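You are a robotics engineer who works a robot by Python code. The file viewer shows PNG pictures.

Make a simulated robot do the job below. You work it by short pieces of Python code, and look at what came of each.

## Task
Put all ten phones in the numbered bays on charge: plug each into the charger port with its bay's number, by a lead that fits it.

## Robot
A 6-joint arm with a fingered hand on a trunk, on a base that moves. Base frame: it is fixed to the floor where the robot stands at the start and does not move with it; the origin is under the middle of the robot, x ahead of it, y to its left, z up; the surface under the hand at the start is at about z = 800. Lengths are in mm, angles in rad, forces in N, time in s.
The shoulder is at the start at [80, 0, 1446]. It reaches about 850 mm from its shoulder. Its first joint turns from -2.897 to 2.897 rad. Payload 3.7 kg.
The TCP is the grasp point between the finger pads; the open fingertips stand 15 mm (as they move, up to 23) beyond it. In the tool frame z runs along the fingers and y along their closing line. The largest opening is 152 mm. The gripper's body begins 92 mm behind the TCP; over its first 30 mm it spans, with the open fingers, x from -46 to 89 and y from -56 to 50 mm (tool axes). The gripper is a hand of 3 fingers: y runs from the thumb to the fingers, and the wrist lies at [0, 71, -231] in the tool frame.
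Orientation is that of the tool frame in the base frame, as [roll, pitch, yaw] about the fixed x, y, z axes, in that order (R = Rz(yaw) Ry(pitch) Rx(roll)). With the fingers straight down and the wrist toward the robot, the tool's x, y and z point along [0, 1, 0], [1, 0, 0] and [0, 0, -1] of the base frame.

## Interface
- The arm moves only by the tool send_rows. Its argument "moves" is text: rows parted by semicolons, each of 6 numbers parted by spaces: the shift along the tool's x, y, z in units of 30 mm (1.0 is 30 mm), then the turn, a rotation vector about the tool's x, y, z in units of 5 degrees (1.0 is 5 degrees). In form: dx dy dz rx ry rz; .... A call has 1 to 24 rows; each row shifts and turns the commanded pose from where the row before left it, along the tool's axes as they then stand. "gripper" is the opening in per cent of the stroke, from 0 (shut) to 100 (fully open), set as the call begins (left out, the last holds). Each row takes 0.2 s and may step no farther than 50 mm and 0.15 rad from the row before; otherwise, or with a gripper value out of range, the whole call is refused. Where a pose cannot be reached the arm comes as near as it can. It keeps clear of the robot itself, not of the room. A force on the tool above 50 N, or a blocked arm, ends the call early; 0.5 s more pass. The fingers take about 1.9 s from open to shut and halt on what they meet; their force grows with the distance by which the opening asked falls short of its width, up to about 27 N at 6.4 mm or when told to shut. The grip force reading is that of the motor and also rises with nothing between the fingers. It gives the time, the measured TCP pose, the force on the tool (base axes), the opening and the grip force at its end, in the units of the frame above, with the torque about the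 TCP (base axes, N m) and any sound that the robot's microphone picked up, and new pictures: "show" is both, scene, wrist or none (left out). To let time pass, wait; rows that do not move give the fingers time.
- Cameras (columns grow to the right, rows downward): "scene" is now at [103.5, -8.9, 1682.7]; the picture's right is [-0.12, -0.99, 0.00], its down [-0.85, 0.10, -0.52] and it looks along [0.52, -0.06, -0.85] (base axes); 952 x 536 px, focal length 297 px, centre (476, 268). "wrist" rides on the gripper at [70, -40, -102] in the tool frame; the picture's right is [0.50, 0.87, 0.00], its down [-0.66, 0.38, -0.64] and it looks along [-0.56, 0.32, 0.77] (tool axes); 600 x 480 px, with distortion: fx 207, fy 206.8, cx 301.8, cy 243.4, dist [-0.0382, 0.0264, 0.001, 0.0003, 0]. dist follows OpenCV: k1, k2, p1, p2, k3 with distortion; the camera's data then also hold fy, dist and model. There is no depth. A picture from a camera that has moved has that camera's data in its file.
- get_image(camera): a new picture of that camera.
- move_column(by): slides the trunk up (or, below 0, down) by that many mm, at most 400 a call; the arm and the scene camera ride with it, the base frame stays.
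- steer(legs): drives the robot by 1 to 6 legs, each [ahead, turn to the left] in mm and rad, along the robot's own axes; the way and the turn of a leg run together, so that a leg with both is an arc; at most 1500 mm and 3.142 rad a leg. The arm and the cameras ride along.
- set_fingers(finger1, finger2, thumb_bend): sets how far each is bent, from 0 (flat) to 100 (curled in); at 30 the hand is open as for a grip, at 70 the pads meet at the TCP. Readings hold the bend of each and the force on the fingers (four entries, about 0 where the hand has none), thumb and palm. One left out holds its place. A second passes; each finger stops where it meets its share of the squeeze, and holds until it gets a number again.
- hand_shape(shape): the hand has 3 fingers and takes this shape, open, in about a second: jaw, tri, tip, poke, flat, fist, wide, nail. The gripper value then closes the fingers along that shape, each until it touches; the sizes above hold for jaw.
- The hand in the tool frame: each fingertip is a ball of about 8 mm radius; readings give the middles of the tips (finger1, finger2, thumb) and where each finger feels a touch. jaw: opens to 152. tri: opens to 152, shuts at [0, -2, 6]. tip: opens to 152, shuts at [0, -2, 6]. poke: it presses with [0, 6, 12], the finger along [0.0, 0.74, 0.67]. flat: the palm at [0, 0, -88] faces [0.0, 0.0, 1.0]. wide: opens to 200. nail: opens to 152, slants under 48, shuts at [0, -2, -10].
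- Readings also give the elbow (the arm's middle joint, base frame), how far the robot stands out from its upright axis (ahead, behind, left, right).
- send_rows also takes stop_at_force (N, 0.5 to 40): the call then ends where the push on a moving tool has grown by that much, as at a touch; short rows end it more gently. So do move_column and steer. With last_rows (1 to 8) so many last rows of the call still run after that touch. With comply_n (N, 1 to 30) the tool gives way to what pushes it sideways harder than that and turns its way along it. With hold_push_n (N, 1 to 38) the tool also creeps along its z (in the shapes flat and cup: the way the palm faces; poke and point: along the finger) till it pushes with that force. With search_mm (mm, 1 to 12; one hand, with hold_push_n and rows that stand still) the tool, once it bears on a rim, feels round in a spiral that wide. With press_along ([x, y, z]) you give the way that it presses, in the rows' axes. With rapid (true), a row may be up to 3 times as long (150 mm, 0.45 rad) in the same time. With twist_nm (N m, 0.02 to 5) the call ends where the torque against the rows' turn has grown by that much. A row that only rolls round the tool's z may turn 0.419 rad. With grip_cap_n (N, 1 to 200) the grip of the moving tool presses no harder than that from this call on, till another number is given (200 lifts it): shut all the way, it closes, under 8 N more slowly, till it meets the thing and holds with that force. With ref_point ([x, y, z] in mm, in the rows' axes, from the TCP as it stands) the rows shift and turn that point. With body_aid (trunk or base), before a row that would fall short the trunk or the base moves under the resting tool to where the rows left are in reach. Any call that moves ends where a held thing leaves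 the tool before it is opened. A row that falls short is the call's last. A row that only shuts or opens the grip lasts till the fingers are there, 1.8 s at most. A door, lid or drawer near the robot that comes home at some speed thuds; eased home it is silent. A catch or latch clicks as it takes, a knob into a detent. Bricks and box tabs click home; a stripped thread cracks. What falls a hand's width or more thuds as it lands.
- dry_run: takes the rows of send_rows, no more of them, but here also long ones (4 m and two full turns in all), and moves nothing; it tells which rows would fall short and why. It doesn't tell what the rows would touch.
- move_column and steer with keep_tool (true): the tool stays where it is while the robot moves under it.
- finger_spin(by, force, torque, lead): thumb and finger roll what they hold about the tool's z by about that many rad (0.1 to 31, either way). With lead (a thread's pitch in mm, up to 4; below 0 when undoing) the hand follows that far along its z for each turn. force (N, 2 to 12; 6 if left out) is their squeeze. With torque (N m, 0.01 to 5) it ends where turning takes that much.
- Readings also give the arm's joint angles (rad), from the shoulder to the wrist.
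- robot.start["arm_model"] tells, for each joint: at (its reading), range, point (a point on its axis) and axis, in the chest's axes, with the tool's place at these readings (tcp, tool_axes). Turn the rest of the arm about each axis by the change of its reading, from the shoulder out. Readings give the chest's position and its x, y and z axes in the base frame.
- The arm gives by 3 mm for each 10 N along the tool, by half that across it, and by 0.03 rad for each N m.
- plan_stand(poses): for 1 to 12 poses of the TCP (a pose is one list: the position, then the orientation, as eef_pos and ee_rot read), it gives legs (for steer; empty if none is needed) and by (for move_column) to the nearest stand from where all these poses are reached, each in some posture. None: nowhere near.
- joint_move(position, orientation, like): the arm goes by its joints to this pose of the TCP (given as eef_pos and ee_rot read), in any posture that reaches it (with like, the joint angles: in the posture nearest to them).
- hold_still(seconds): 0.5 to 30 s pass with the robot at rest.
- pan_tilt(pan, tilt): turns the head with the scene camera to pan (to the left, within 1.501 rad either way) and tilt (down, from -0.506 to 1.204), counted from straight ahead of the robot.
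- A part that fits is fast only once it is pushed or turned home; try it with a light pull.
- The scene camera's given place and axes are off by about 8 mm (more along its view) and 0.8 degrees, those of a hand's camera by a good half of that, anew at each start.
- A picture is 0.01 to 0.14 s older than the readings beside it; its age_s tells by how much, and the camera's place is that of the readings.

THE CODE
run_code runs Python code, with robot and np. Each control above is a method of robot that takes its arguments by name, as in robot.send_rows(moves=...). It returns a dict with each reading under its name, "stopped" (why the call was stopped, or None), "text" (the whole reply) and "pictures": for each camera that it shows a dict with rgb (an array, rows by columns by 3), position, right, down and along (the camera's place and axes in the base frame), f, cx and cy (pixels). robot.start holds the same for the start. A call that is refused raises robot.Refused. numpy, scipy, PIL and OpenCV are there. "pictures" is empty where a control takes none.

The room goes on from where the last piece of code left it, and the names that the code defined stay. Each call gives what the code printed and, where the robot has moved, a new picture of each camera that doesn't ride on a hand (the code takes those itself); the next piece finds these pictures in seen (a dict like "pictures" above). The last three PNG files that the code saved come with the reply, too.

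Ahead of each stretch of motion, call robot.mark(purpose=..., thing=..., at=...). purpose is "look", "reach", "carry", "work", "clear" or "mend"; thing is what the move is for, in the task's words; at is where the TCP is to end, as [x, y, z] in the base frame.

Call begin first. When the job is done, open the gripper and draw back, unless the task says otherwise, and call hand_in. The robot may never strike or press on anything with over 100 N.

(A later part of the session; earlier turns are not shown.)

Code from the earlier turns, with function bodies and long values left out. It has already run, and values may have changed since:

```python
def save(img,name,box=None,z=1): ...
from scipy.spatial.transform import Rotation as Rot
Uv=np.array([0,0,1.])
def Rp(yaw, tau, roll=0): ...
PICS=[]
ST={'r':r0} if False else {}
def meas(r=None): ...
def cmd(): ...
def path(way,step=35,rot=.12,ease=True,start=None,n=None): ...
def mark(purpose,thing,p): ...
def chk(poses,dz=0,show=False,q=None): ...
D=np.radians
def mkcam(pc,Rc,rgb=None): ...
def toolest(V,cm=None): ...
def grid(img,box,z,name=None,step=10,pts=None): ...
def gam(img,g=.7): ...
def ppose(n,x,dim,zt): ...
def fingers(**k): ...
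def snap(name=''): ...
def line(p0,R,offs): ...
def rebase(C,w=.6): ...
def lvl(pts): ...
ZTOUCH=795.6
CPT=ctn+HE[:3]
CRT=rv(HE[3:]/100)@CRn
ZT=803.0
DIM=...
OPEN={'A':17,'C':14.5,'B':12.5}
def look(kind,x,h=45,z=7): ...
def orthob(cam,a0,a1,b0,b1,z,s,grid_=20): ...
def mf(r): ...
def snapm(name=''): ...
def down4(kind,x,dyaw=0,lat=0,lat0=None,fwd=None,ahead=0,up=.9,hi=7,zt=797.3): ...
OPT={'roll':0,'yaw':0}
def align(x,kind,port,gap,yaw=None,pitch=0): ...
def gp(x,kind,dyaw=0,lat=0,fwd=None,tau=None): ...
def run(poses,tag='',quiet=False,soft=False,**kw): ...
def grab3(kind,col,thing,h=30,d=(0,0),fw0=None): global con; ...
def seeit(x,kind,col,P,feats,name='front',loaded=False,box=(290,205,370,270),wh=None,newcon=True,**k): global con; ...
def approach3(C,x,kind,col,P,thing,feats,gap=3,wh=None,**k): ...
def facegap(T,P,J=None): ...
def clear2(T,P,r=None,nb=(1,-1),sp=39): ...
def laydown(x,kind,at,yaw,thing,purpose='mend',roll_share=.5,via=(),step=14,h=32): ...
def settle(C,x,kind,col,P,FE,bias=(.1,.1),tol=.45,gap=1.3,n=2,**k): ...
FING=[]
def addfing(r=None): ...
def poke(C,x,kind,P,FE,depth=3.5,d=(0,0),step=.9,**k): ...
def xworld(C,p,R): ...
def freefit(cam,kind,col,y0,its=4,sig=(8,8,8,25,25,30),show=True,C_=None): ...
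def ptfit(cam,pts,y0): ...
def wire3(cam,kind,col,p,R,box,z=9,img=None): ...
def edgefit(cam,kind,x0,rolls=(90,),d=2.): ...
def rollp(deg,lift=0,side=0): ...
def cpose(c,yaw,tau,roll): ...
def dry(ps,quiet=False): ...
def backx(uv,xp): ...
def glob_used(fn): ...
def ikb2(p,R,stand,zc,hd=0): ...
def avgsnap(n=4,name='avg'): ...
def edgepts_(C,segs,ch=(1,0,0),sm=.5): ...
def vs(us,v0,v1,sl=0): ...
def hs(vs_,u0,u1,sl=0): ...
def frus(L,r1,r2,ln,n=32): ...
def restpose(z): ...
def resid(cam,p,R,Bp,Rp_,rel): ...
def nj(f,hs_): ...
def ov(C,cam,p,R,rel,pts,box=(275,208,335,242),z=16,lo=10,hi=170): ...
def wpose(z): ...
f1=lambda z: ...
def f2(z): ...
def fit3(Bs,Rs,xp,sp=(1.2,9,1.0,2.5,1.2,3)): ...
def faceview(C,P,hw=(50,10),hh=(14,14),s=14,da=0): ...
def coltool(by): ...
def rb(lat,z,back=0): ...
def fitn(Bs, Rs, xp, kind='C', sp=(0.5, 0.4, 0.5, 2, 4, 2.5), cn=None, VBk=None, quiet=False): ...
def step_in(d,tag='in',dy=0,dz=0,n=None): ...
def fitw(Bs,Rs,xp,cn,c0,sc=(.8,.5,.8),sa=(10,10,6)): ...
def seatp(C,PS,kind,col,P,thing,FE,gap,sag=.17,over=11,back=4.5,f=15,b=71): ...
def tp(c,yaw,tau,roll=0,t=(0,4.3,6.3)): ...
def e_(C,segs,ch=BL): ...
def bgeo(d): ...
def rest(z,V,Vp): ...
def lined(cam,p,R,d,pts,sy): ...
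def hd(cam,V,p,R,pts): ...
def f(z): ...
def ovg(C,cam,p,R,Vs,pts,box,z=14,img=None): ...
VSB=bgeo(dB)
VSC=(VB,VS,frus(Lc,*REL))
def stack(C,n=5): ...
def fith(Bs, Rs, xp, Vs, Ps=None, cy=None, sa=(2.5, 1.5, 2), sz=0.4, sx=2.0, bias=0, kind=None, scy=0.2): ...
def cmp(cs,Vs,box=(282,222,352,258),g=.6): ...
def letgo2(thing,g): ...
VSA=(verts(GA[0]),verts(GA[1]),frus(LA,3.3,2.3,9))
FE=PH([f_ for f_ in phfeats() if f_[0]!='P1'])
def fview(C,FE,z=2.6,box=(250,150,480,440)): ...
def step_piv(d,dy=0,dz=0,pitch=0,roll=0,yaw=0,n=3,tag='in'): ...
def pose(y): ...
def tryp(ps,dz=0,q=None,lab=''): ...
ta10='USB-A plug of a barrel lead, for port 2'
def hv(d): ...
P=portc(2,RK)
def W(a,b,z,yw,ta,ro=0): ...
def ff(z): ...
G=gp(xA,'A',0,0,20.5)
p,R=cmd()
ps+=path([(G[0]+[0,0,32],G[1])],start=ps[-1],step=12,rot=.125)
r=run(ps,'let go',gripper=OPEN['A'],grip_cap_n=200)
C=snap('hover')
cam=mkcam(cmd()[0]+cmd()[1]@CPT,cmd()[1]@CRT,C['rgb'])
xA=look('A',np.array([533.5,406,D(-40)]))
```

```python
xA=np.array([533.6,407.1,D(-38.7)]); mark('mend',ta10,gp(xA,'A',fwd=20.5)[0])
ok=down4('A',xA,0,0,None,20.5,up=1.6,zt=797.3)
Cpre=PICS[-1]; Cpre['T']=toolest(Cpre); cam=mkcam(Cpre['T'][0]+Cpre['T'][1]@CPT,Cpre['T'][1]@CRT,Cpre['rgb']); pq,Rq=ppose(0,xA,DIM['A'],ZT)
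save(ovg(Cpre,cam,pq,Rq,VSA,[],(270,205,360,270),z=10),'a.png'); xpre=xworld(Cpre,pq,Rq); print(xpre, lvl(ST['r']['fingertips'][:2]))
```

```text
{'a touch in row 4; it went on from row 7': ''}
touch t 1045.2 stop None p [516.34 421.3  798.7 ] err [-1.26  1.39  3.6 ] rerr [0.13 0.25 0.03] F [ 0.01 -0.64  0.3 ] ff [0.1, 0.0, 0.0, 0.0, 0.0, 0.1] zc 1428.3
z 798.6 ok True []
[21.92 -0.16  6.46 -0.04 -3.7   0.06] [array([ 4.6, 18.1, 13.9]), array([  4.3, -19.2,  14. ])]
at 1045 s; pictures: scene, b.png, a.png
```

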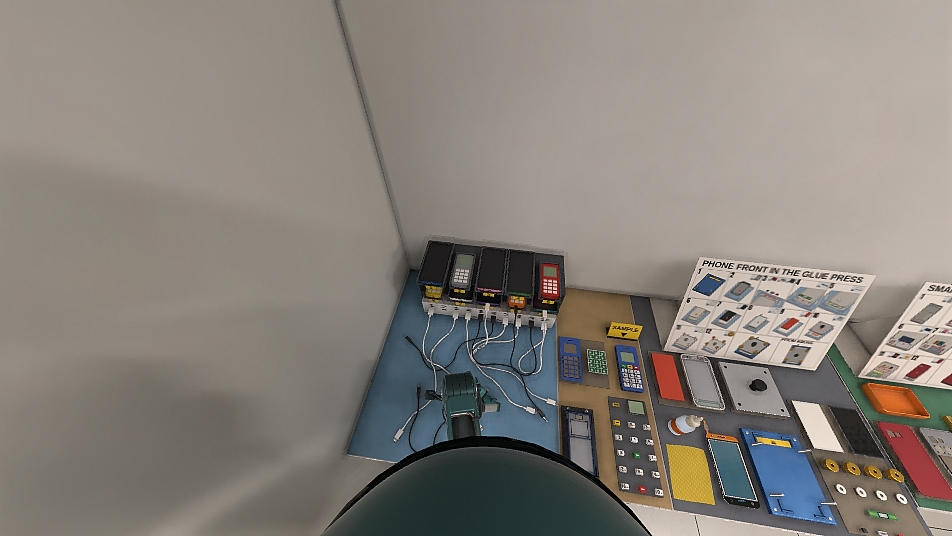

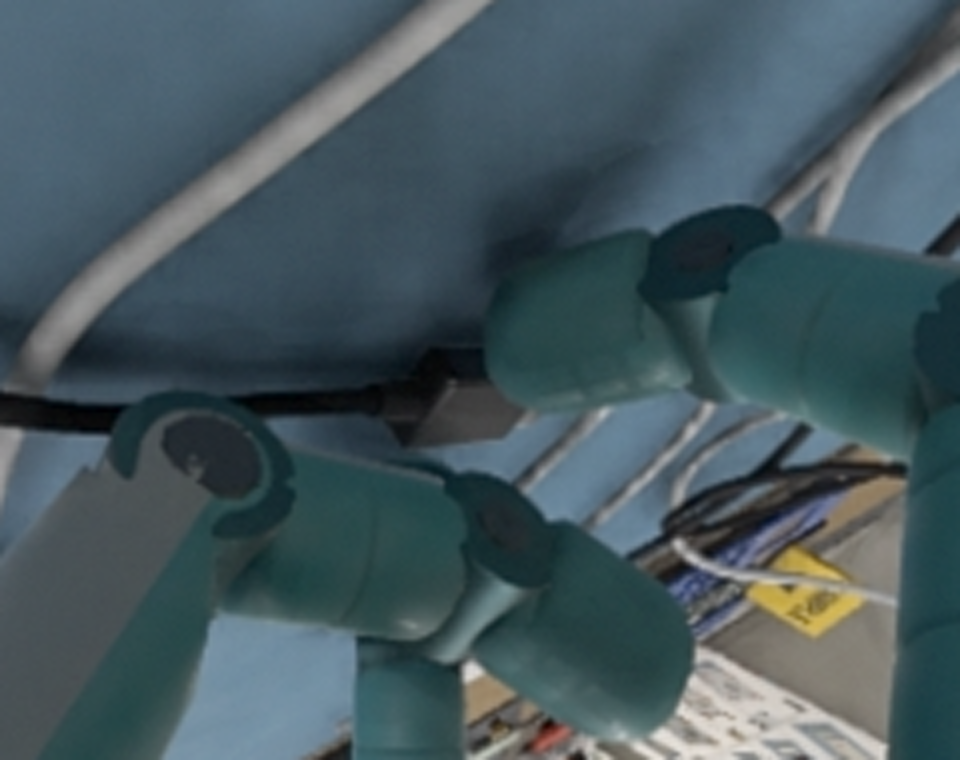

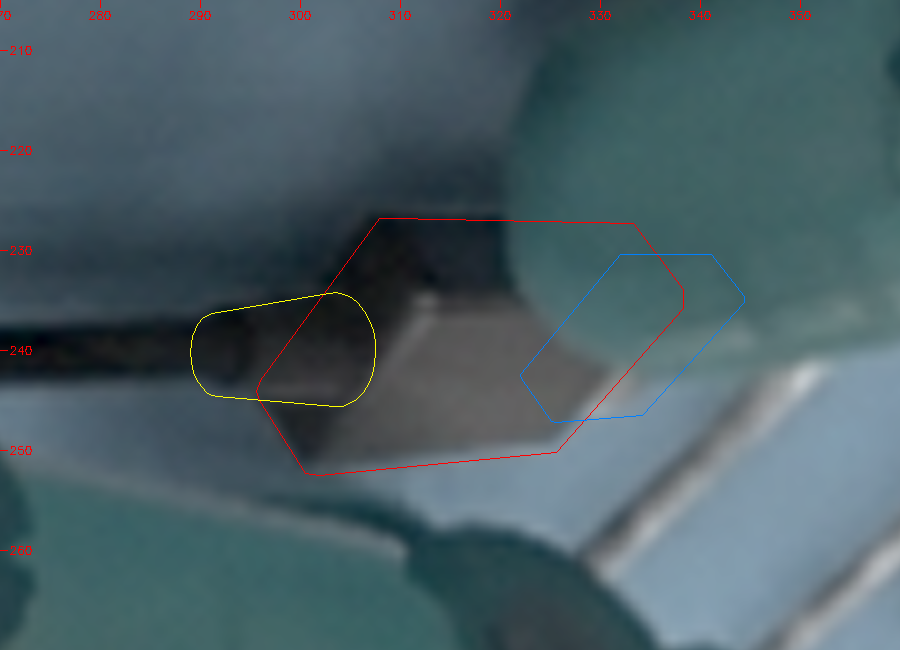

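```python
for i,c in enumerate(PICS):
    if c.get('name')=='down' and i>150:
        z=toolest(c)[0][2]; nx=[d for d in PICS[i+1:i+4] if d.get('name') in('lift','closed')]
        s=''
        if nx and nx[0]['r'].get('touch') and nx[0]['r']['touch'][0] and nx[0]['r']['touch'][1]:
            s=str([t.round(1).tolist() for t in lvl(nx[0]['r']['fingertips'][:2])])+str([t.round(1).tolist() for t in lvl(nx[0]['r']['touch'][:2])])
        print(i,round(z,1),toolest(c)[0][:2].round(),s)
```

```text
159 796.2 [646. 301.] [[2.0, 16.2, 13.3], [3.2, -15.2, 10.6]][[6.7, 7.9, 7.0], [5.5, -9.3, 4.5]]
176 797.9 [617. 295.] [[2.4, 14.8, 13.3], [2.8, -14.6, 12.5]][[7.5, 7.6, 7.2], [7.6, -8.5, 6.2]]
207 797.6 [688. 476.] [[2.4, 15.2, 13.0], [3.2, -14.9, 13.7]][[6.6, 8.2, 7.7], [6.6, -8.5, 7.6]]
235 800.4 [512. 615.] [[3.4, 15.2, 10.6], [2.3, -13.8, 13.2]][[8.1, 8.7, 6.0], [7.5, -6.7, 7.1]]
236 796.7 [510. 614.] [[3.4, 15.2, 10.6], [2.3, -13.8, 13.2]][[8.1, 8.7, 6.0], [7.5, -6.7, 7.1]]
240 796.9 [533. 610.] [[3.2, 15.1, 12.2], [2.9, -14.3, 13.3]][[7.9, 7.6, 6.5], [7.1, -7.9, 7.8]]
254 797.0 [493. 585.] [[2.3, 16.6, 13.8], [1.7, -14.9, 13.7]][[6.9, 8.3, 7.9], [6.6, -7.8, 8.2]]
273 799.3 [428. 261.] [[2.7, 14.6, 13.5], [2.8, -15.2, 12.0]][[7.9, 8.0, 7.0], [7.6, -7.7, 7.0]]
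289 797.8 [447. 265.] [[1.5, 13.6, 12.3], [2.2, -13.4, 11.9]][[7.4, 4.6, 6.2], [6.5, -7.1, 6.3]]
349 809.0 [454. 434.] 
374 811.8 [554. 227.] 
380 798.9 [560. 227.] [[2.0, 14.2, 12.0], [1.9, -13.1, 13.3]][[5.9, 5.3, 6.8], [6.9, -7.0, 6.7]]
401 798.6 [614. 542.] [[2.0, 12.5, 12.6], [1.1, -12.1, 13.3]][[4.8, 4.2, 6.7], [5.7, -4.1, 6.1]]
423 798.8 [416. 596.] [[2.5, 12.8, 12.3], [3.6, -14.9, 11.6]][[3.9, 7.3, 8.2], [6.7, -8.1, 7.7]]
458 797.9 [428. 647.] [[2.8, 16.1, 12.1], [0.6, -14.0, 14.9]][[7.1, 9.0, 7.5], [5.3, -6.6, 8.7]]
470 798.6 [517. 421.]
at 1045 s; pictures: none, as the robot has not moved
```

```python
FING.clear()
x=grab3('A','k',ta10,h=32,d=(8,4),fw0=20); addfing(); print(ST['r']['finger forces'],mf(ST['r']))
T=align(x,'A',P,-4.3); print(T[0],Rot.from_matrix(T[1]@Rp(0,D(30)).T).as_euler('ZYX',degrees=True),facegap(T,P),clear2(T,P))
```

```text
fingers None [71.0, 72.0, 100.0] [(18.0, -10.0), (16.7, -10.5), (-28.8, -41.0)] [13.1, 13.0, 0.0, 0.1, 0.0, 0.1]
closed [array([ 2.7, 15.6, 13.1]), array([  1.8, -14.6,  13.1])] [0.03 0.13 0.21]
lift t 1047.8 stop None p [526.61 423.48 829.9 ] err [ 1.01 -0.44  2.8 ] rerr [0.13 0.25 0.03] F [ 0.26 -0.32 -0.8 ] ff [13.0, 13.4, 0.0, 0.0, 0.1, 0.0] zc 1428.3
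[array([ 2.7, 14.8, 12.7]), array([ -0.8, -12. ,  15.6])] [array([6.1, 8.4, 8.3]), array([ 1.7, -5.7, 11.6])]
con [3.91 1.38 9.93]
edge [ 18.   -2.9   8.9 -15.4   2.5 -14.4]
photo [ 16.71  -3.21   9.84 -16.92   5.23 -13.27] rms 7.3 contact [-13.5   0.3   1.5]
[13.0, 13.4, 0.0, 0.0, 0.1, 0.0] [ 0.26 -0.32 -0.8 ]
[727.22 564.5  827.62] [17.1   1.03 14.2 ] [[np.float64(12.8), np.float64(18.7)], [np.float64(-7.7), np.float64(-11.5)]] [8.9, -1.6]
at 1048 s; pictures: scene, a.png
```

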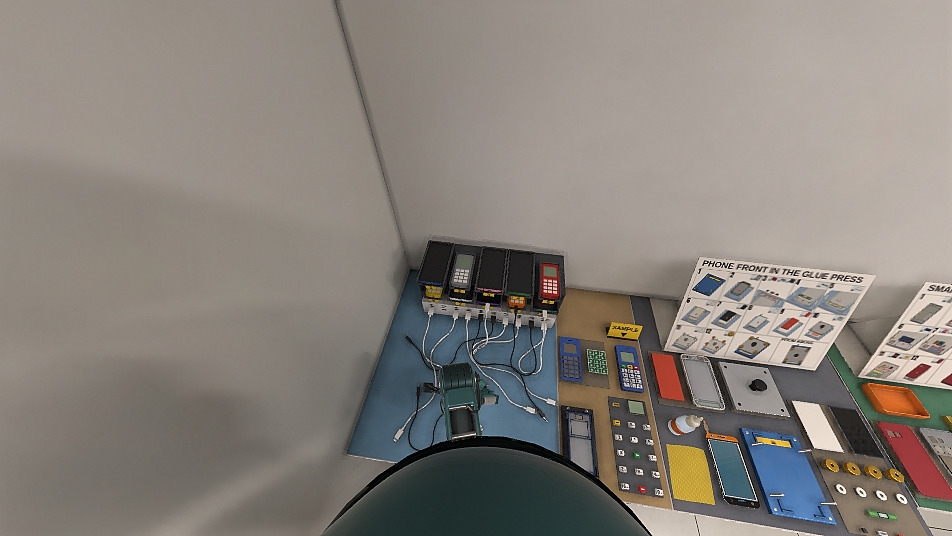

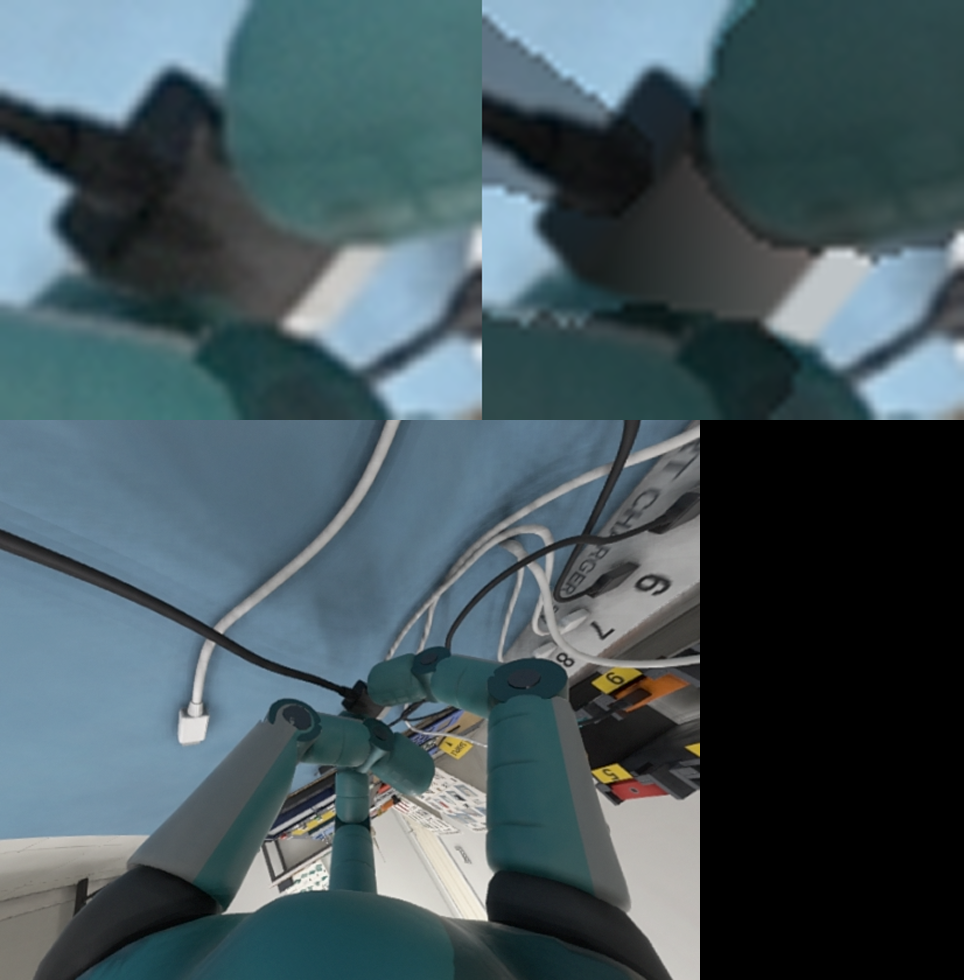

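```python
xA=laydown(x,'A',(541,420),D(-42),ta10,roll_share=.3,h=24)
```

```text
{'a touch in row 4; it went on from row 8': ''}
touch t 1051.1 stop None p [526.58 430.96 803.7 ] err [-0.42 -0.02  8.46] rerr [-0.05  0.02 -0.19] F [ 0.52 -0.15 -0.5 ] ff [11.7, 12.2, 0.0, 0.0, 0.1, 0.0] zc 1428.3
expected z 798.1415966993145
Traceback (most recent call last):
  File "code581", line 1, in <module>
    xA=laydown(x,'A',(541,420),D(-42),ta10,roll_share=.3,h=24)
  File "code310", line 9, in laydown
    run(ps,'let go',gripper=OPEN[kind],grip_cap_n=200); fingers(thumb_bend=100)
    ~~~^^^^^^^^^^^^^^^^^^^^^^^^^^^^^^^^^^^^^^^^^^^^^^^
  File "code197", line 9, in run
    r=upd(robot.send_rows(moves=';'.join(torows(ch)),**kw))
          ~~~~~~~~~~~~~~~^^^^^^^^^^^^^^^^^^^^^^^^^^^^^^^^^
Refused: row 5 steps farther than a row can; nothing moved
at 1051 s; pictures: scene
```

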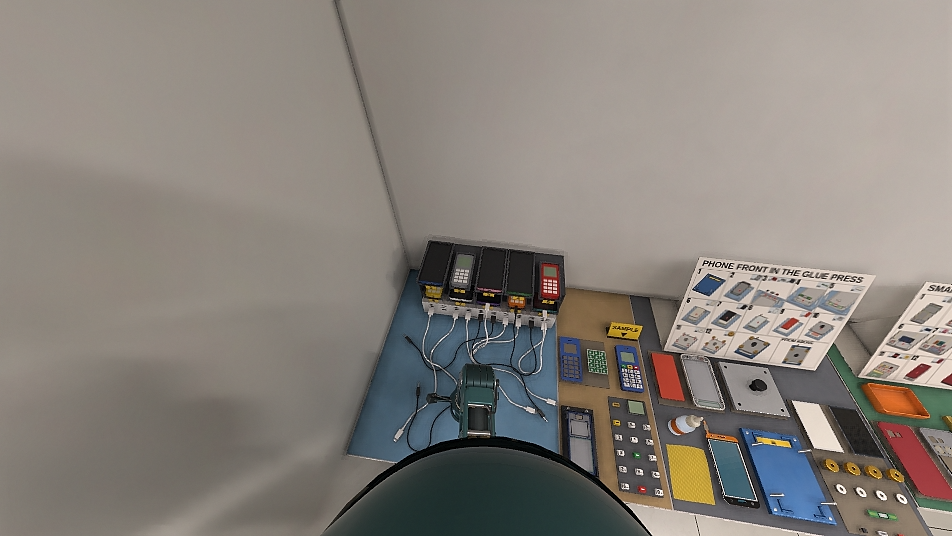

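```python
p,R=cmd(); print(p,meas()[0])
G=gp(np.array([541,420,D(-42)]),'A',0,0,20.5)
ps=[(p+[0,0,-2.5],R),(p+[0,0,-2.5],R),(p+[0,0,0],R),(p+[0,0,6],R)]; ps+=path([(G[0]+[0,0,28],G[1])],start=ps[-1],step=10,rot=.11)
r=run(ps,'let go',gripper=OPEN['A'],grip_cap_n=200); fingers(thumb_bend=100)
C=snap('hover'); rebase(C,.8); cam=mkcam(cmd()[0]+cmd()[1]@CPT,cmd()[1]@CRT,C['rgb']); C['cam']=cam
save(gam(orthob(cam,480,600,360,480,806,6),.8),'b.png')
xA=look('A',np.array([541,420,D(-42)]))
```

```text
[526.58 430.96 803.7 ] [526.58 430.96 803.7 ]
let go t 1053.3 stop None p [526.18 432.4  825.7 ] err [ 0.41 -1.31  2.1 ] rerr [ 0.2  -0.12 -0.23] F [-1.11 -0.78 -0.1 ] ff [0.0, 0.1, 0.1, 0.0, 0.0, 0.0] zc 1428.3
fingers None [69.0, 69.0, 100.0] [(20.8, -9.5), (21.6, -10.5), (-27.9, -38.6)] [0.0, 0.1, 0.0, 0.0, 0.1, 0.0]
plug [540.46 421.04] -51.4 shift [-0.54  1.04] 1.01 151 162
at 1055 s; pictures: scene, b.png, a.png
```

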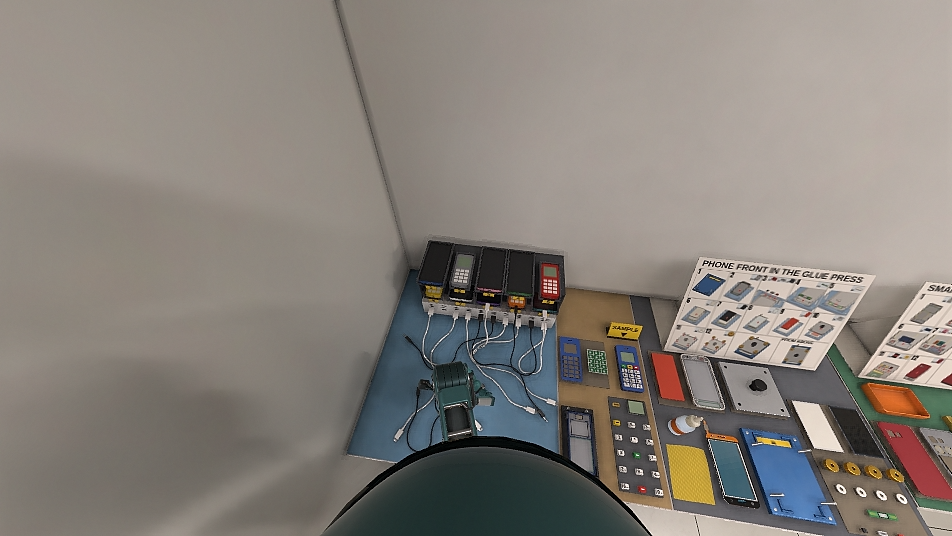

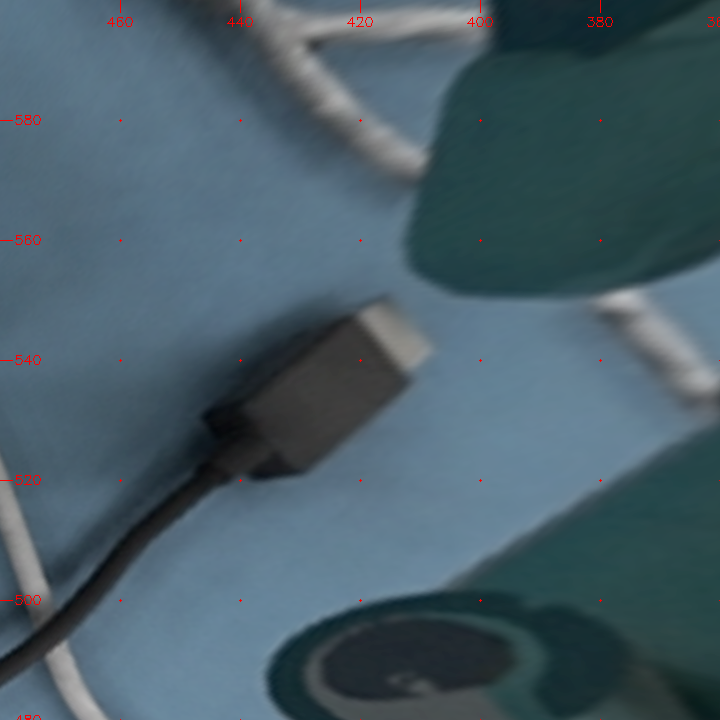

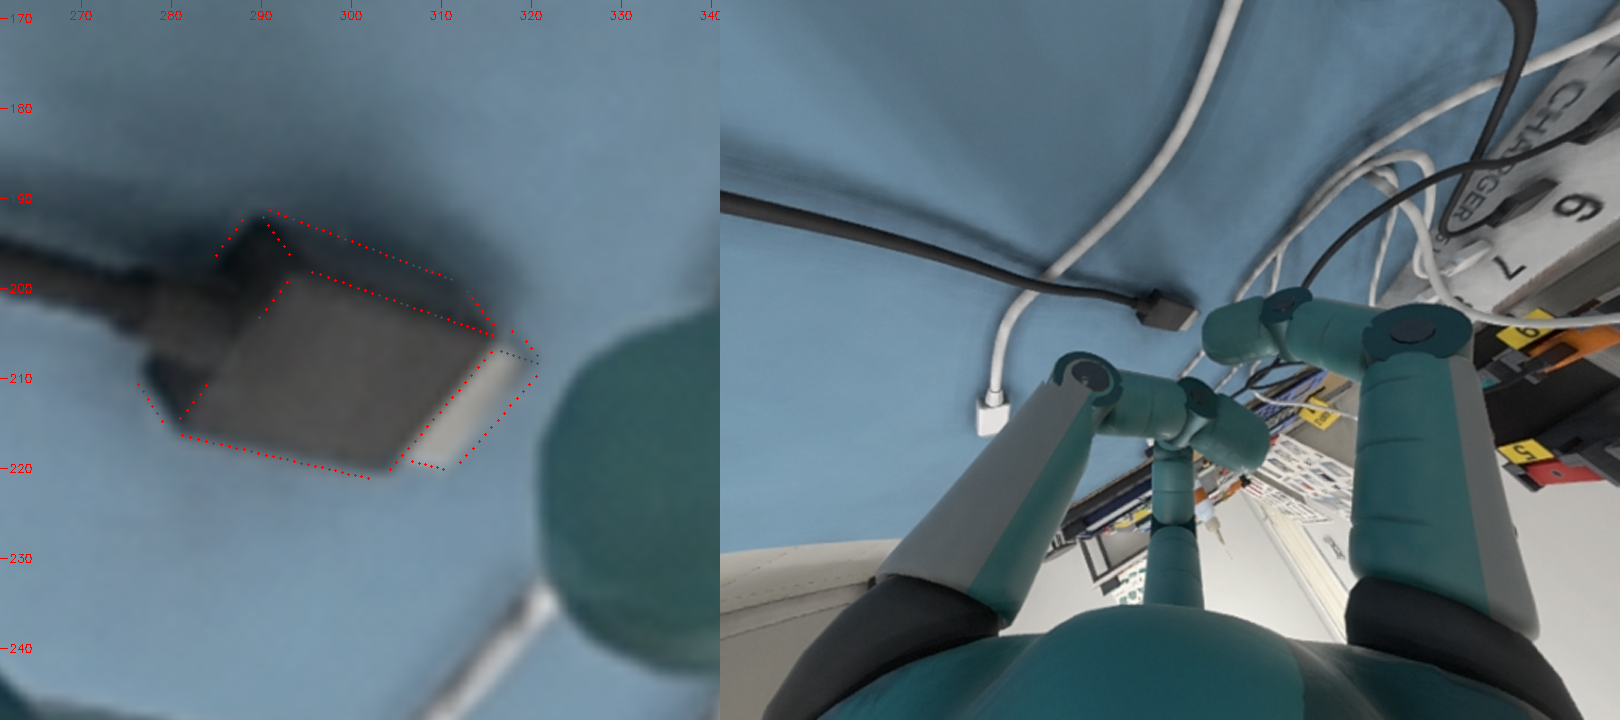

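```python
def down5(kind,x,fwd,dyaw=0,lat=0,zt=797.3,up=1.0,f=2.6):
    G=gp(x,kind,dyaw,lat,fwd); g=G[0]+Uv*(zt-ZTOUCH); R=G[1]
    ps=path([(g+[0,0,11],R)],step=12,ease=False)+[(g+[0,0,6],R),(g+[0,0,1.8],R)]
    run(ps,'near',quiet=True)
    r=run(line(g,R,[(0,0,d) for d in (.8,-.2,-1.2,-2.2,-3.2,-4.2,-5.2,-5.2+up)]),'touch',stop_at_force=f,last_rows=1)
    C=snapm('down'); C['T']=toolest(C); p,R=C['T']; print('z',round(p[2],1),r['finger forces'][:2],lvl([q for q in (r.get('touch') or [])[:2] if q is not None]),lvl(r['fingertips'][:2]))
    return C
def pre(C,kind,x,PSw=None):
    cam=mkcam(C['T'][0]+C['T'][1]@CPT,C['T'][1]@CRT,C['rgb']); pq,Rq=PSw or ppose(0,x,DIM[kind],ZT)
    save(ovg(C,cam,pq,Rq,{'A':VSA,'B':VSB,'C':VSC}[kind],[],(270,205,360,270),z=10),'a.png'); xp=xworld(C,pq,Rq); print('xpre',xp); return xp
mark('mend',ta10,gp(xA,'A',fwd=20.5)[0])
Cpre=down5('A',xA,20.5); xpre=pre(Cpre,'A',xA)
```

```text
{'a touch in row 5; it went on from row 8': ''}
touch t 1057.9 stop None p [529.24 438.   796.5 ] err [1.58 0.95 3.4 ] rerr [-0.19  0.22  0.08] F [0.12 0.16 0.4 ] ff [0.0, 0.0, 0.2, 0.1, 0.0, 0.0] zc 1428.3
z 797.3 [0.0, 0.0] [] [array([ 4.9, 17.5, 13.8]), array([  4.2, -18.6,  14.5])]
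xpre [21.27 -1.54  7.7  -0.03 -4.01  0.35]
at 1058 s; pictures: scene, a.png
```

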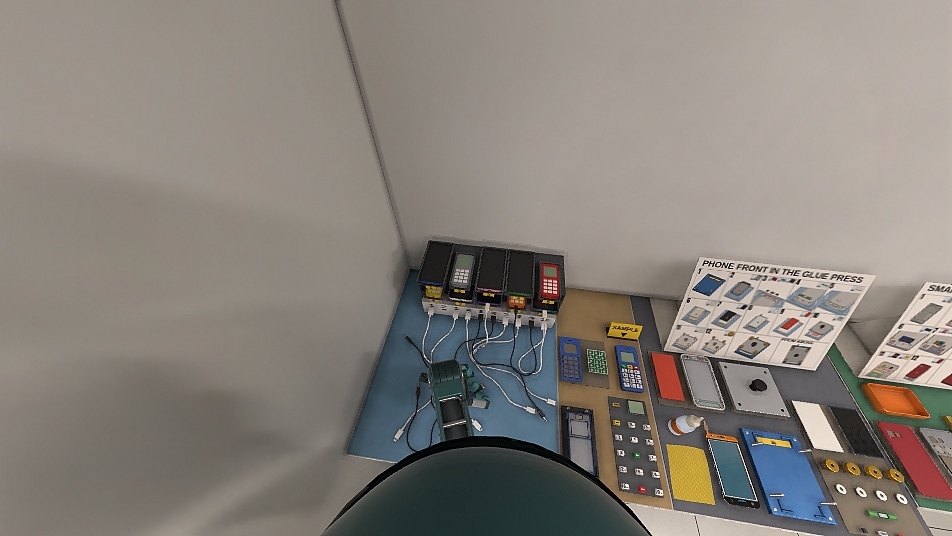

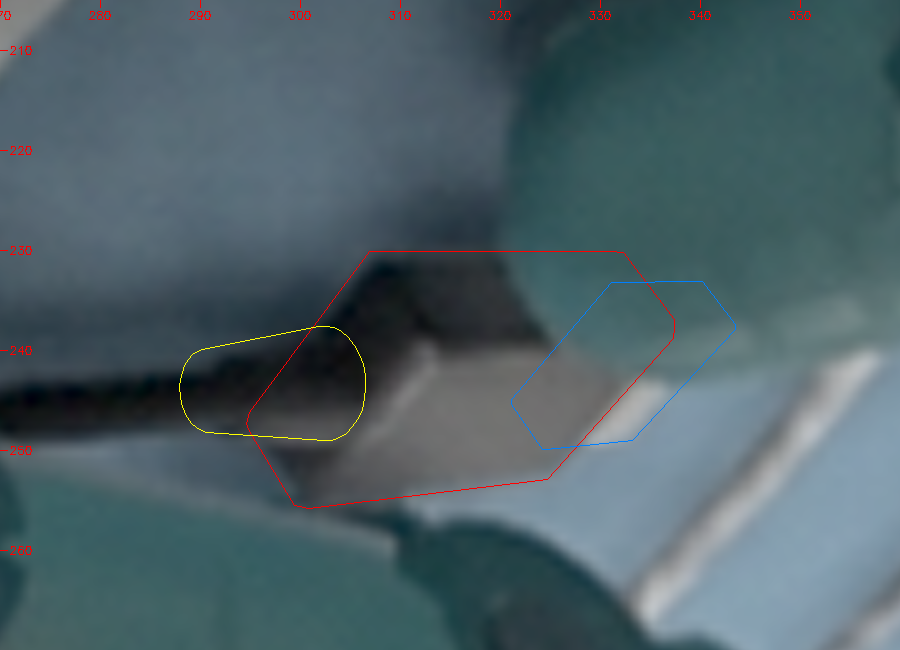

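```python
FING.clear()
x=grab3('A','k',ta10,h=32,d=(6,4),fw0=20); addfing(); print(ST['r']['finger forces'],mf(ST['r']))
T=align(x,'A',P,-4.3); print(T[0],Rot.from_matrix(T[1]@Rp(0,D(30)).T).as_euler('ZYX',degrees=True),facegap(T,P),clear2(T,P))
```

```text
fingers None [71.0, 72.0, 100.0] [(17.3, -10.1), (15.9, -11.2), (-30.0, -41.3)] [14.2, 13.2, 0.0, 0.0, 0.0, 0.0]
closed [array([ 3. , 14.6, 13.4]), array([  1.2, -13.9,  13.6])] [0.58 0.4  1.28]
lift t 1060.6 stop None p [533.77 441.57 830.3 ] err [0.12 0.52 5.2 ] rerr [-0.26  0.31 -0.04] F [-0.7   1.05 -1.1 ] ff [12.8, 12.8, 0.1, 0.0, 0.0, 0.0] zc 1428.3
[array([ 3. , 14.6, 13.4]), array([  1.2, -13.9,  13.6])] [array([5.9, 9.3, 8. ]), array([ 7.2, -6.9,  8.9])]
con [6.55 0.77 8.46]
edge [18.8 -0.8 10.7 -7.1  3.6 -9. ]
photo [19.61  1.35  7.72  1.41 -3.68 -4.17] rms 6.9 contact [-13.1  -0.2  -0.1]
[12.8, 12.8, 0.1, 0.0, 0.0, 0.0] [-0.7   1.05 -1.1 ]
[725.86 564.14 827.06] [-2.24 -3.56  4.27] [[np.float64(6.8), np.float64(12.4)], [np.float64(8.5), np.float64(14.9)]] [4.8, 0.4]
at 1061 s; pictures: scene, a.png
```

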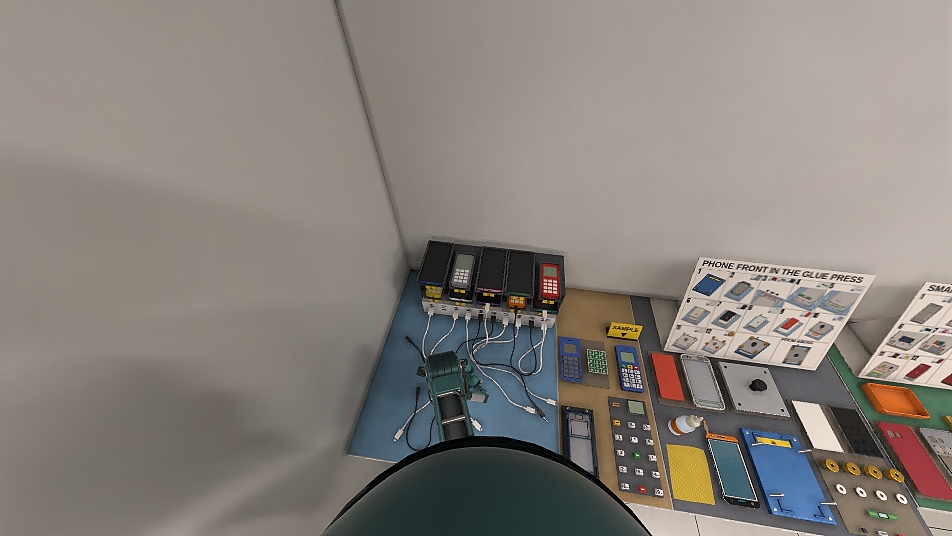

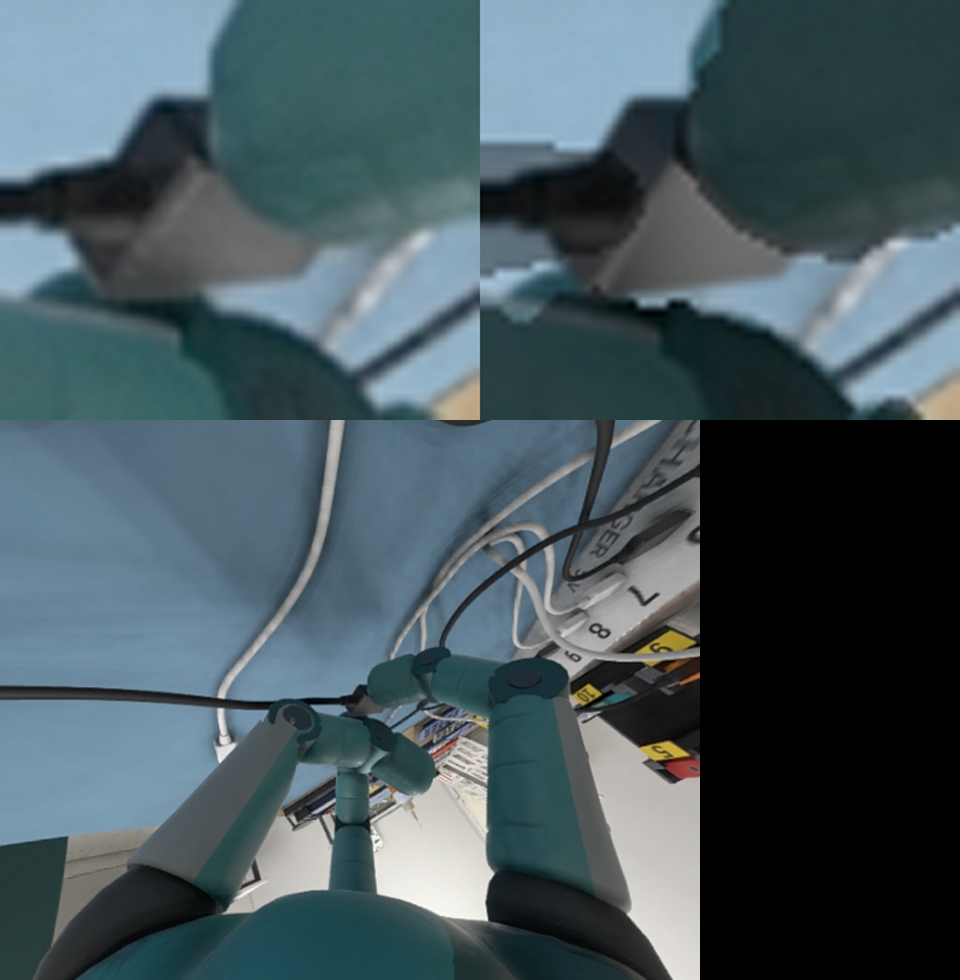

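```python
T=align(x,'A',P,14)
ps=path([W(590,485,842,-28,33),W(665,550,840,-6,33),T],step=32,rot=.11); c=chk(ps+[align(x,'A',P,-9)]); print(len(ps),c[:2]); assert c[0]>.02 and c[1]<2e-3
mark('carry',ta10,T[0]); r=run(ps,'carry'); addfing(); print(lvl(r['fingertips'][:2]),lvl(r['touch'][:2]))
x2,C=seeit(x,'A','k',P,FE)
```

```text
11 (np.float64(0.279), np.float64(0.0))
carry t 1063.2 stop None p [707.18 566.51 830.5 ] err [-0.38  2.19  3.44] rerr [-0.12  0.31 -0.24] F [ 0.67  0.37 -0.3 ] ff [12.7, 12.8, 0.0, 0.0, 0.1, 0.0] zc 1428.3
[array([ 3. , 14.6, 13.4]), array([  1.2, -13.9,  13.6])] [array([5.9, 8.8, 8.5]), array([ 6.8, -7.1,  8.3])]
locate2 [0.13 0.08 0.76 0.01 0.04 0.02] sd [0.14 0.09 0.08] med 0.28 [('L1', 11), ('L7', 35), ('S7', 20), ('L9', 11), ('D6', 27), ('D7', 12), ('D8', 19), ('D9', 14), ('D10', 13), ('D2', 39)]
photo [20.05  1.25  7.84  1.75 -1.73 -4.52] rms 6.3 contact [-13.6  -0.    0.2]
tip-port (fwd,left,up) [-13.84   1.26   3.73] angle (roll,-pitch,yaw) [-0.46 -1.68  0.03]
at 1064 s; pictures: scene, a.png
```

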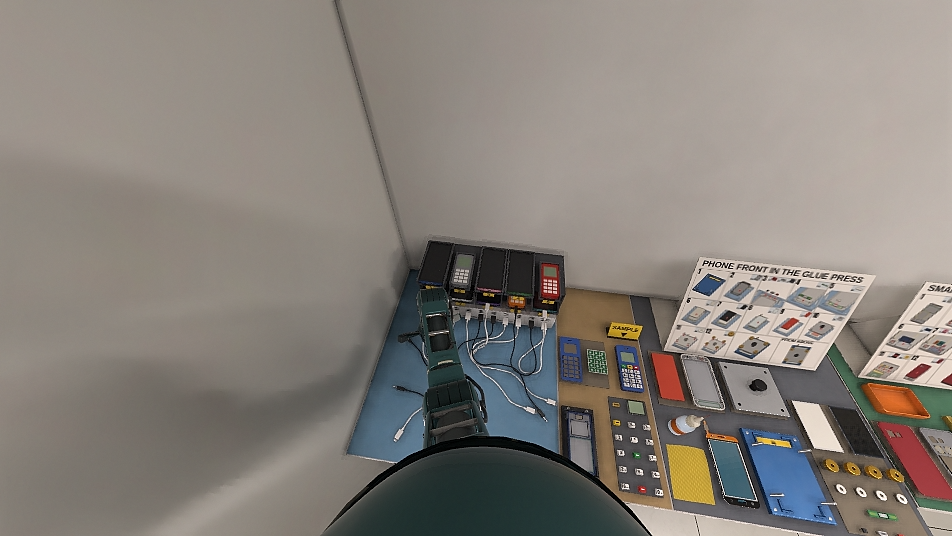

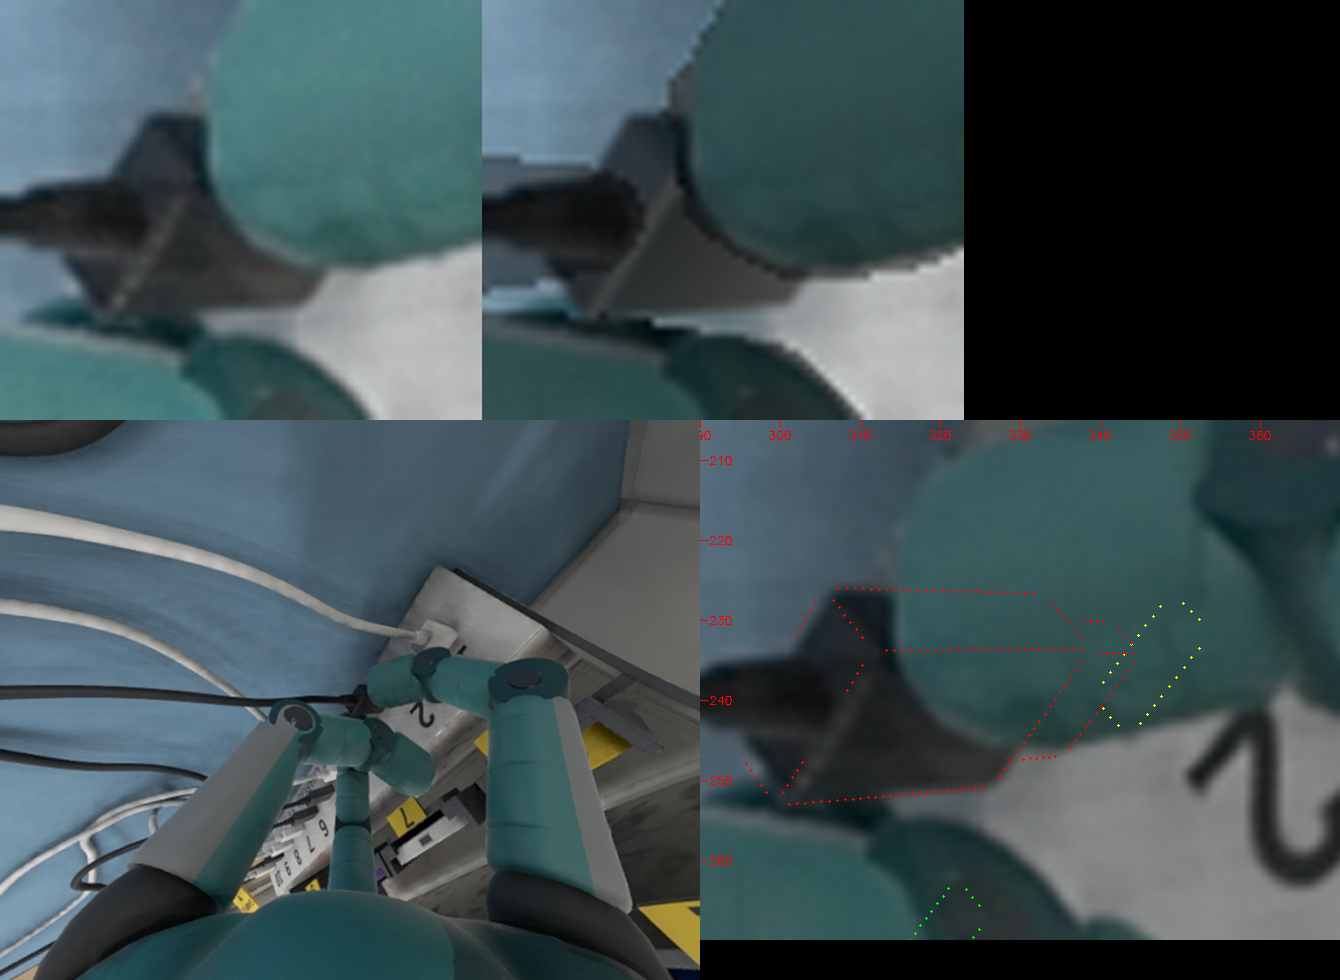

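```python
x=np.array(x2); OPT['roll']=-1.5
T=align(x,'A',P,-4.3); print(facegap(T,P),clear2(T,P))
x,C=approach3(C,x,'A','k',P,ta10,FE,gap=3)
C,ok=settle(C,x,'A','k',P,FE,bias=(.15,.1)); print(ok)
```

```text
[[np.float64(6.4), np.float64(10.9)], [np.float64(8.6), np.float64(14.0)]] [4.5, 1.5]
locate2 [-0.3  -0.72 -0.28  0.    0.04 -0.03] sd [0.17 0.13 0.07] med 0.25 [('L7', 36), ('S7', 20), ('L9', 5), ('D5', 21), ('D6', 27), ('D7', 12), ('D8', 19), ('D9', 14), ('D10', 12), ('D2', 43)]
photo [19.81  1.57  8.04  2.64 -1.65 -3.4 ] rms 5.6 contact [-13.4  -0.2  -0. ]
tip-port (fwd,left,up) [-3.11 -0.85 -0.82] angle (roll,-pitch,yaw) [-0.43  0.03  0.82]
tip-port (fwd,left,up) [-2.99 -1.08 -0.94] angle (roll,-pitch,yaw) [-0.97  0.1   0.38]
locate2 [-0.28 -0.29  0.3  -0.01  0.04  0.01] sd [0.16 0.14 0.07] med 0.27 [('L7', 36), ('S7', 20), ('L9', 9), ('D5', 26), ('D6', 26), ('D7', 12), ('D8', 18), ('D9', 15), ('D10', 13), ('D2', 42)]
tip-port (fwd,left,up) [-1.59  0.39  0.37] angle (roll,-pitch,yaw) [-0.95  0.02  0.39]
True
at 1065 s; pictures: scene, a.png
```

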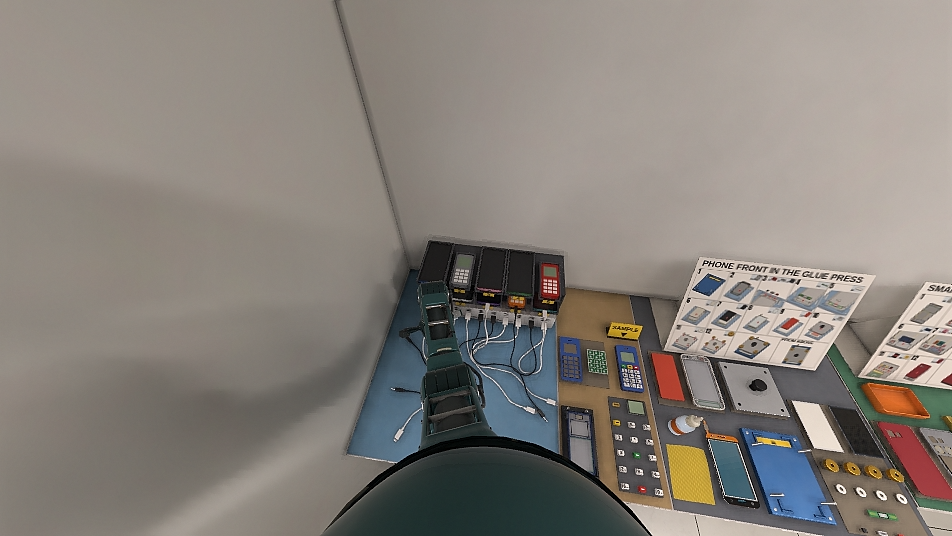

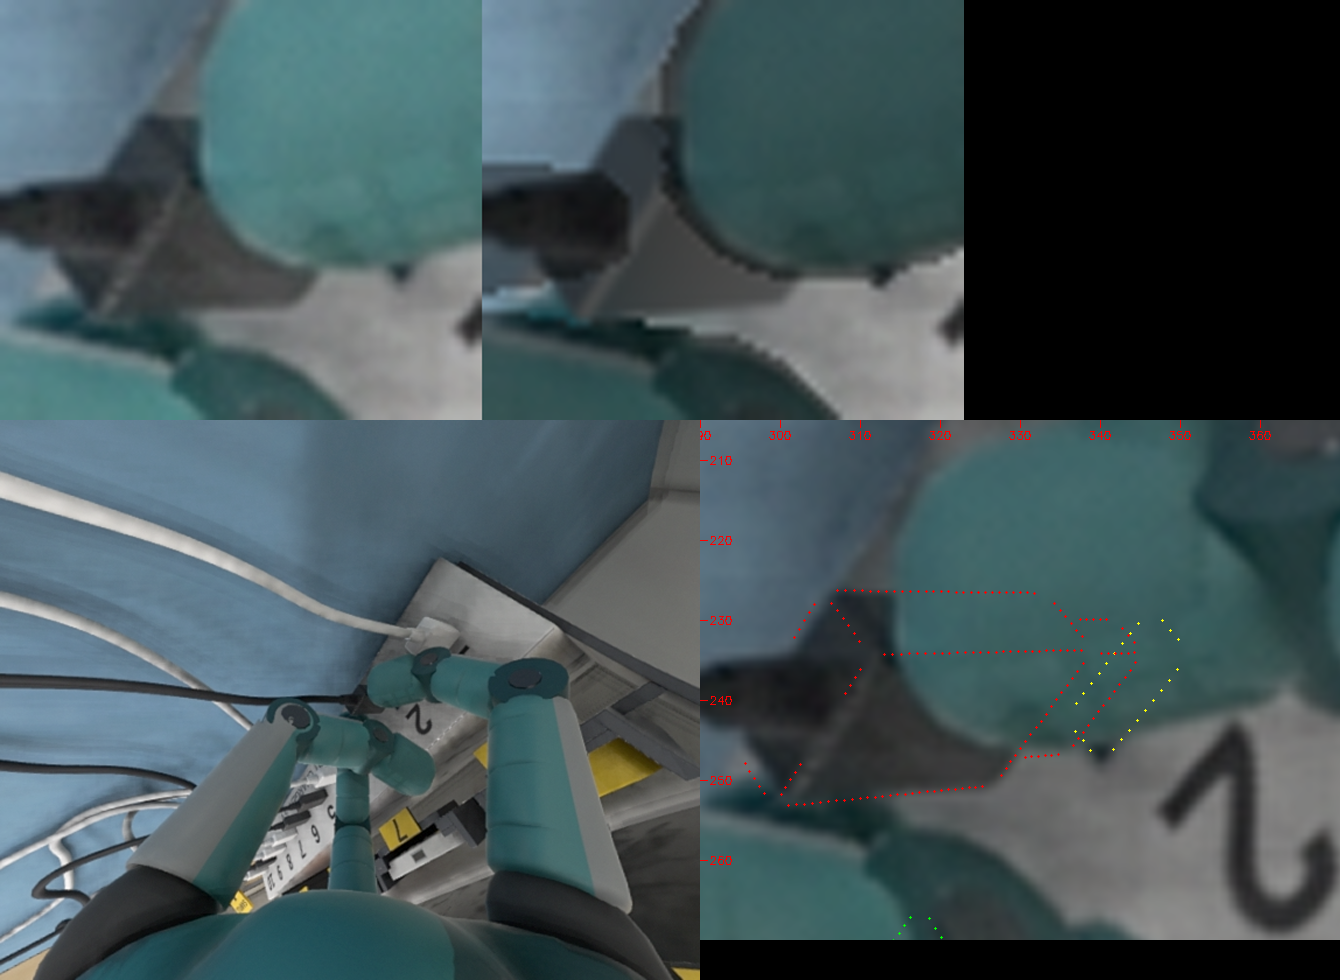

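```python
C0=C; kind='A'
C=poke(C,x,'A',P,FE,depth=3.8,d=(-.15,-.1))
print(ST['r']['finger forces'][:2],lvl(ST['r']['fingertips'][:2]))
save(cmp((C0,C),VSA),'b.png') if False else None
```

```text
F [-4.07 -0.14 -0.55] T [-0.01 -0.03 -0.02] acts at y,z [-5.  7.]
None
locate2 [-0.16 -1.16 -0.3   0.03  0.05 -0.01] sd [0.16 0.15 0.06] med 0.25 [('L7', 35), ('S7', 20), ('L8', 6), ('D5', 41), ('D6', 27), ('D7', 12), ('D8', 18), ('D9', 15), ('D10', 13), ('D2', 39)]
tip-port (fwd,left,up) [2.18 0.66 0.05] angle (roll,-pitch,yaw) [-0.98  0.21  0.43]
touch [array([5. , 8.4, 8. ]), array([ 6.9, -7. ,  8.5])] tips [array([ 3. , 14.6, 13.4]), array([  1.2, -13.9,  13.6])] [14.8, 15.4]
[14.8, 15.4] [array([ 3. , 14.6, 13.4]), array([  1.2, -13.9,  13.6])]
at 1067 s; pictures: scene, a.png
```

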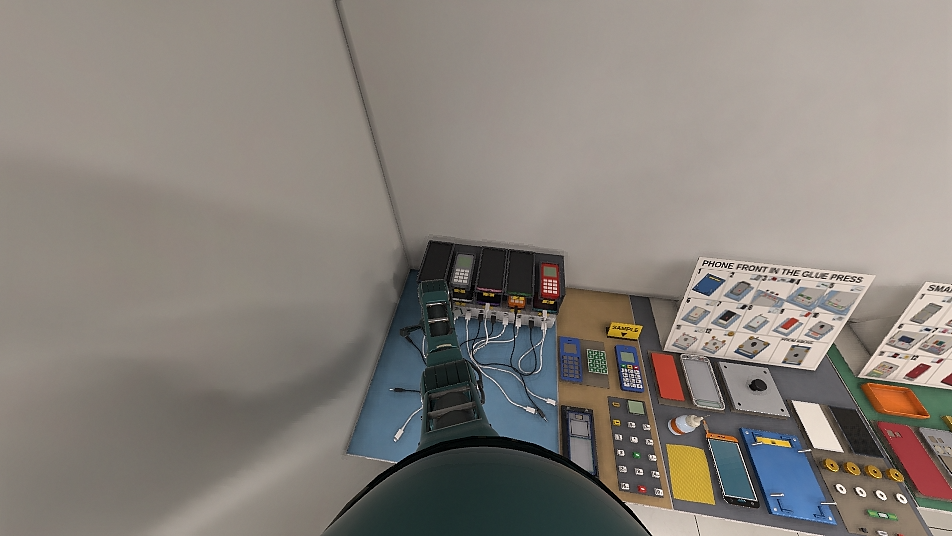

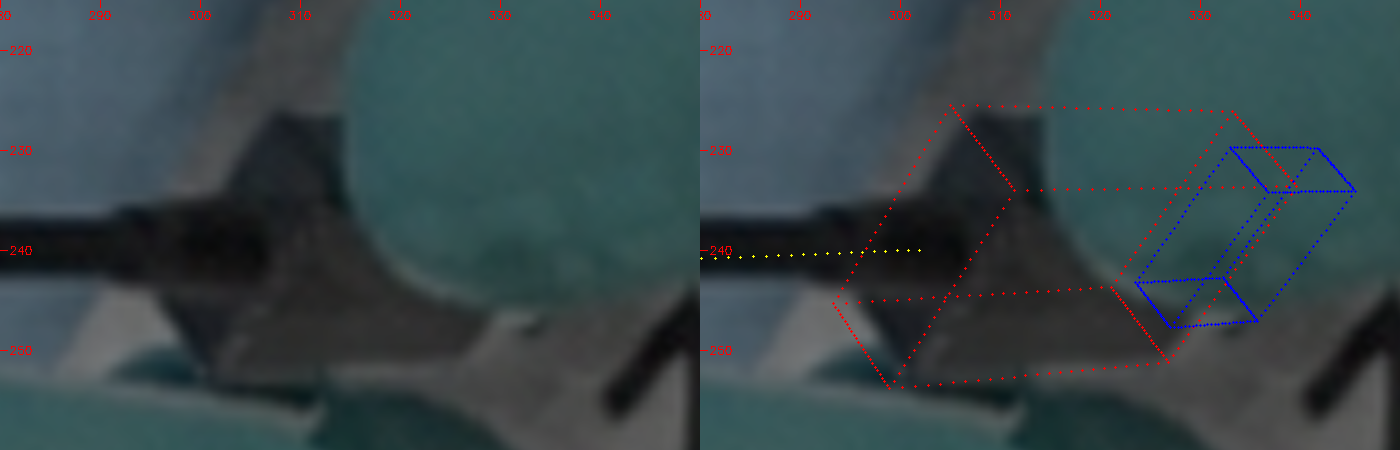

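```python
C1=C; C=step_in(2.4,dy=-.4,dz=.4); cmp((C1,C),VSA)
```

```text
F [-4.92 -0.35  0.16] T [ 0.03 -0.02 -0.02] acts at y,z [-4.  5.]
None [15.4, 15.8] [71.0, 72.0] [array([6. , 9.2, 7.6]), array([ 6.2, -7.7,  9. ])] [array([ 3. , 14.6, 13.4]), array([  1.2, -13.9,  13.6])]
tip-port (fwd,left,up) [ 2.67  0.48 -0.3 ] angle (roll,-pitch,yaw) [-0.98  0.22  0.47]
at 1069 s; pictures: scene, a.png
```

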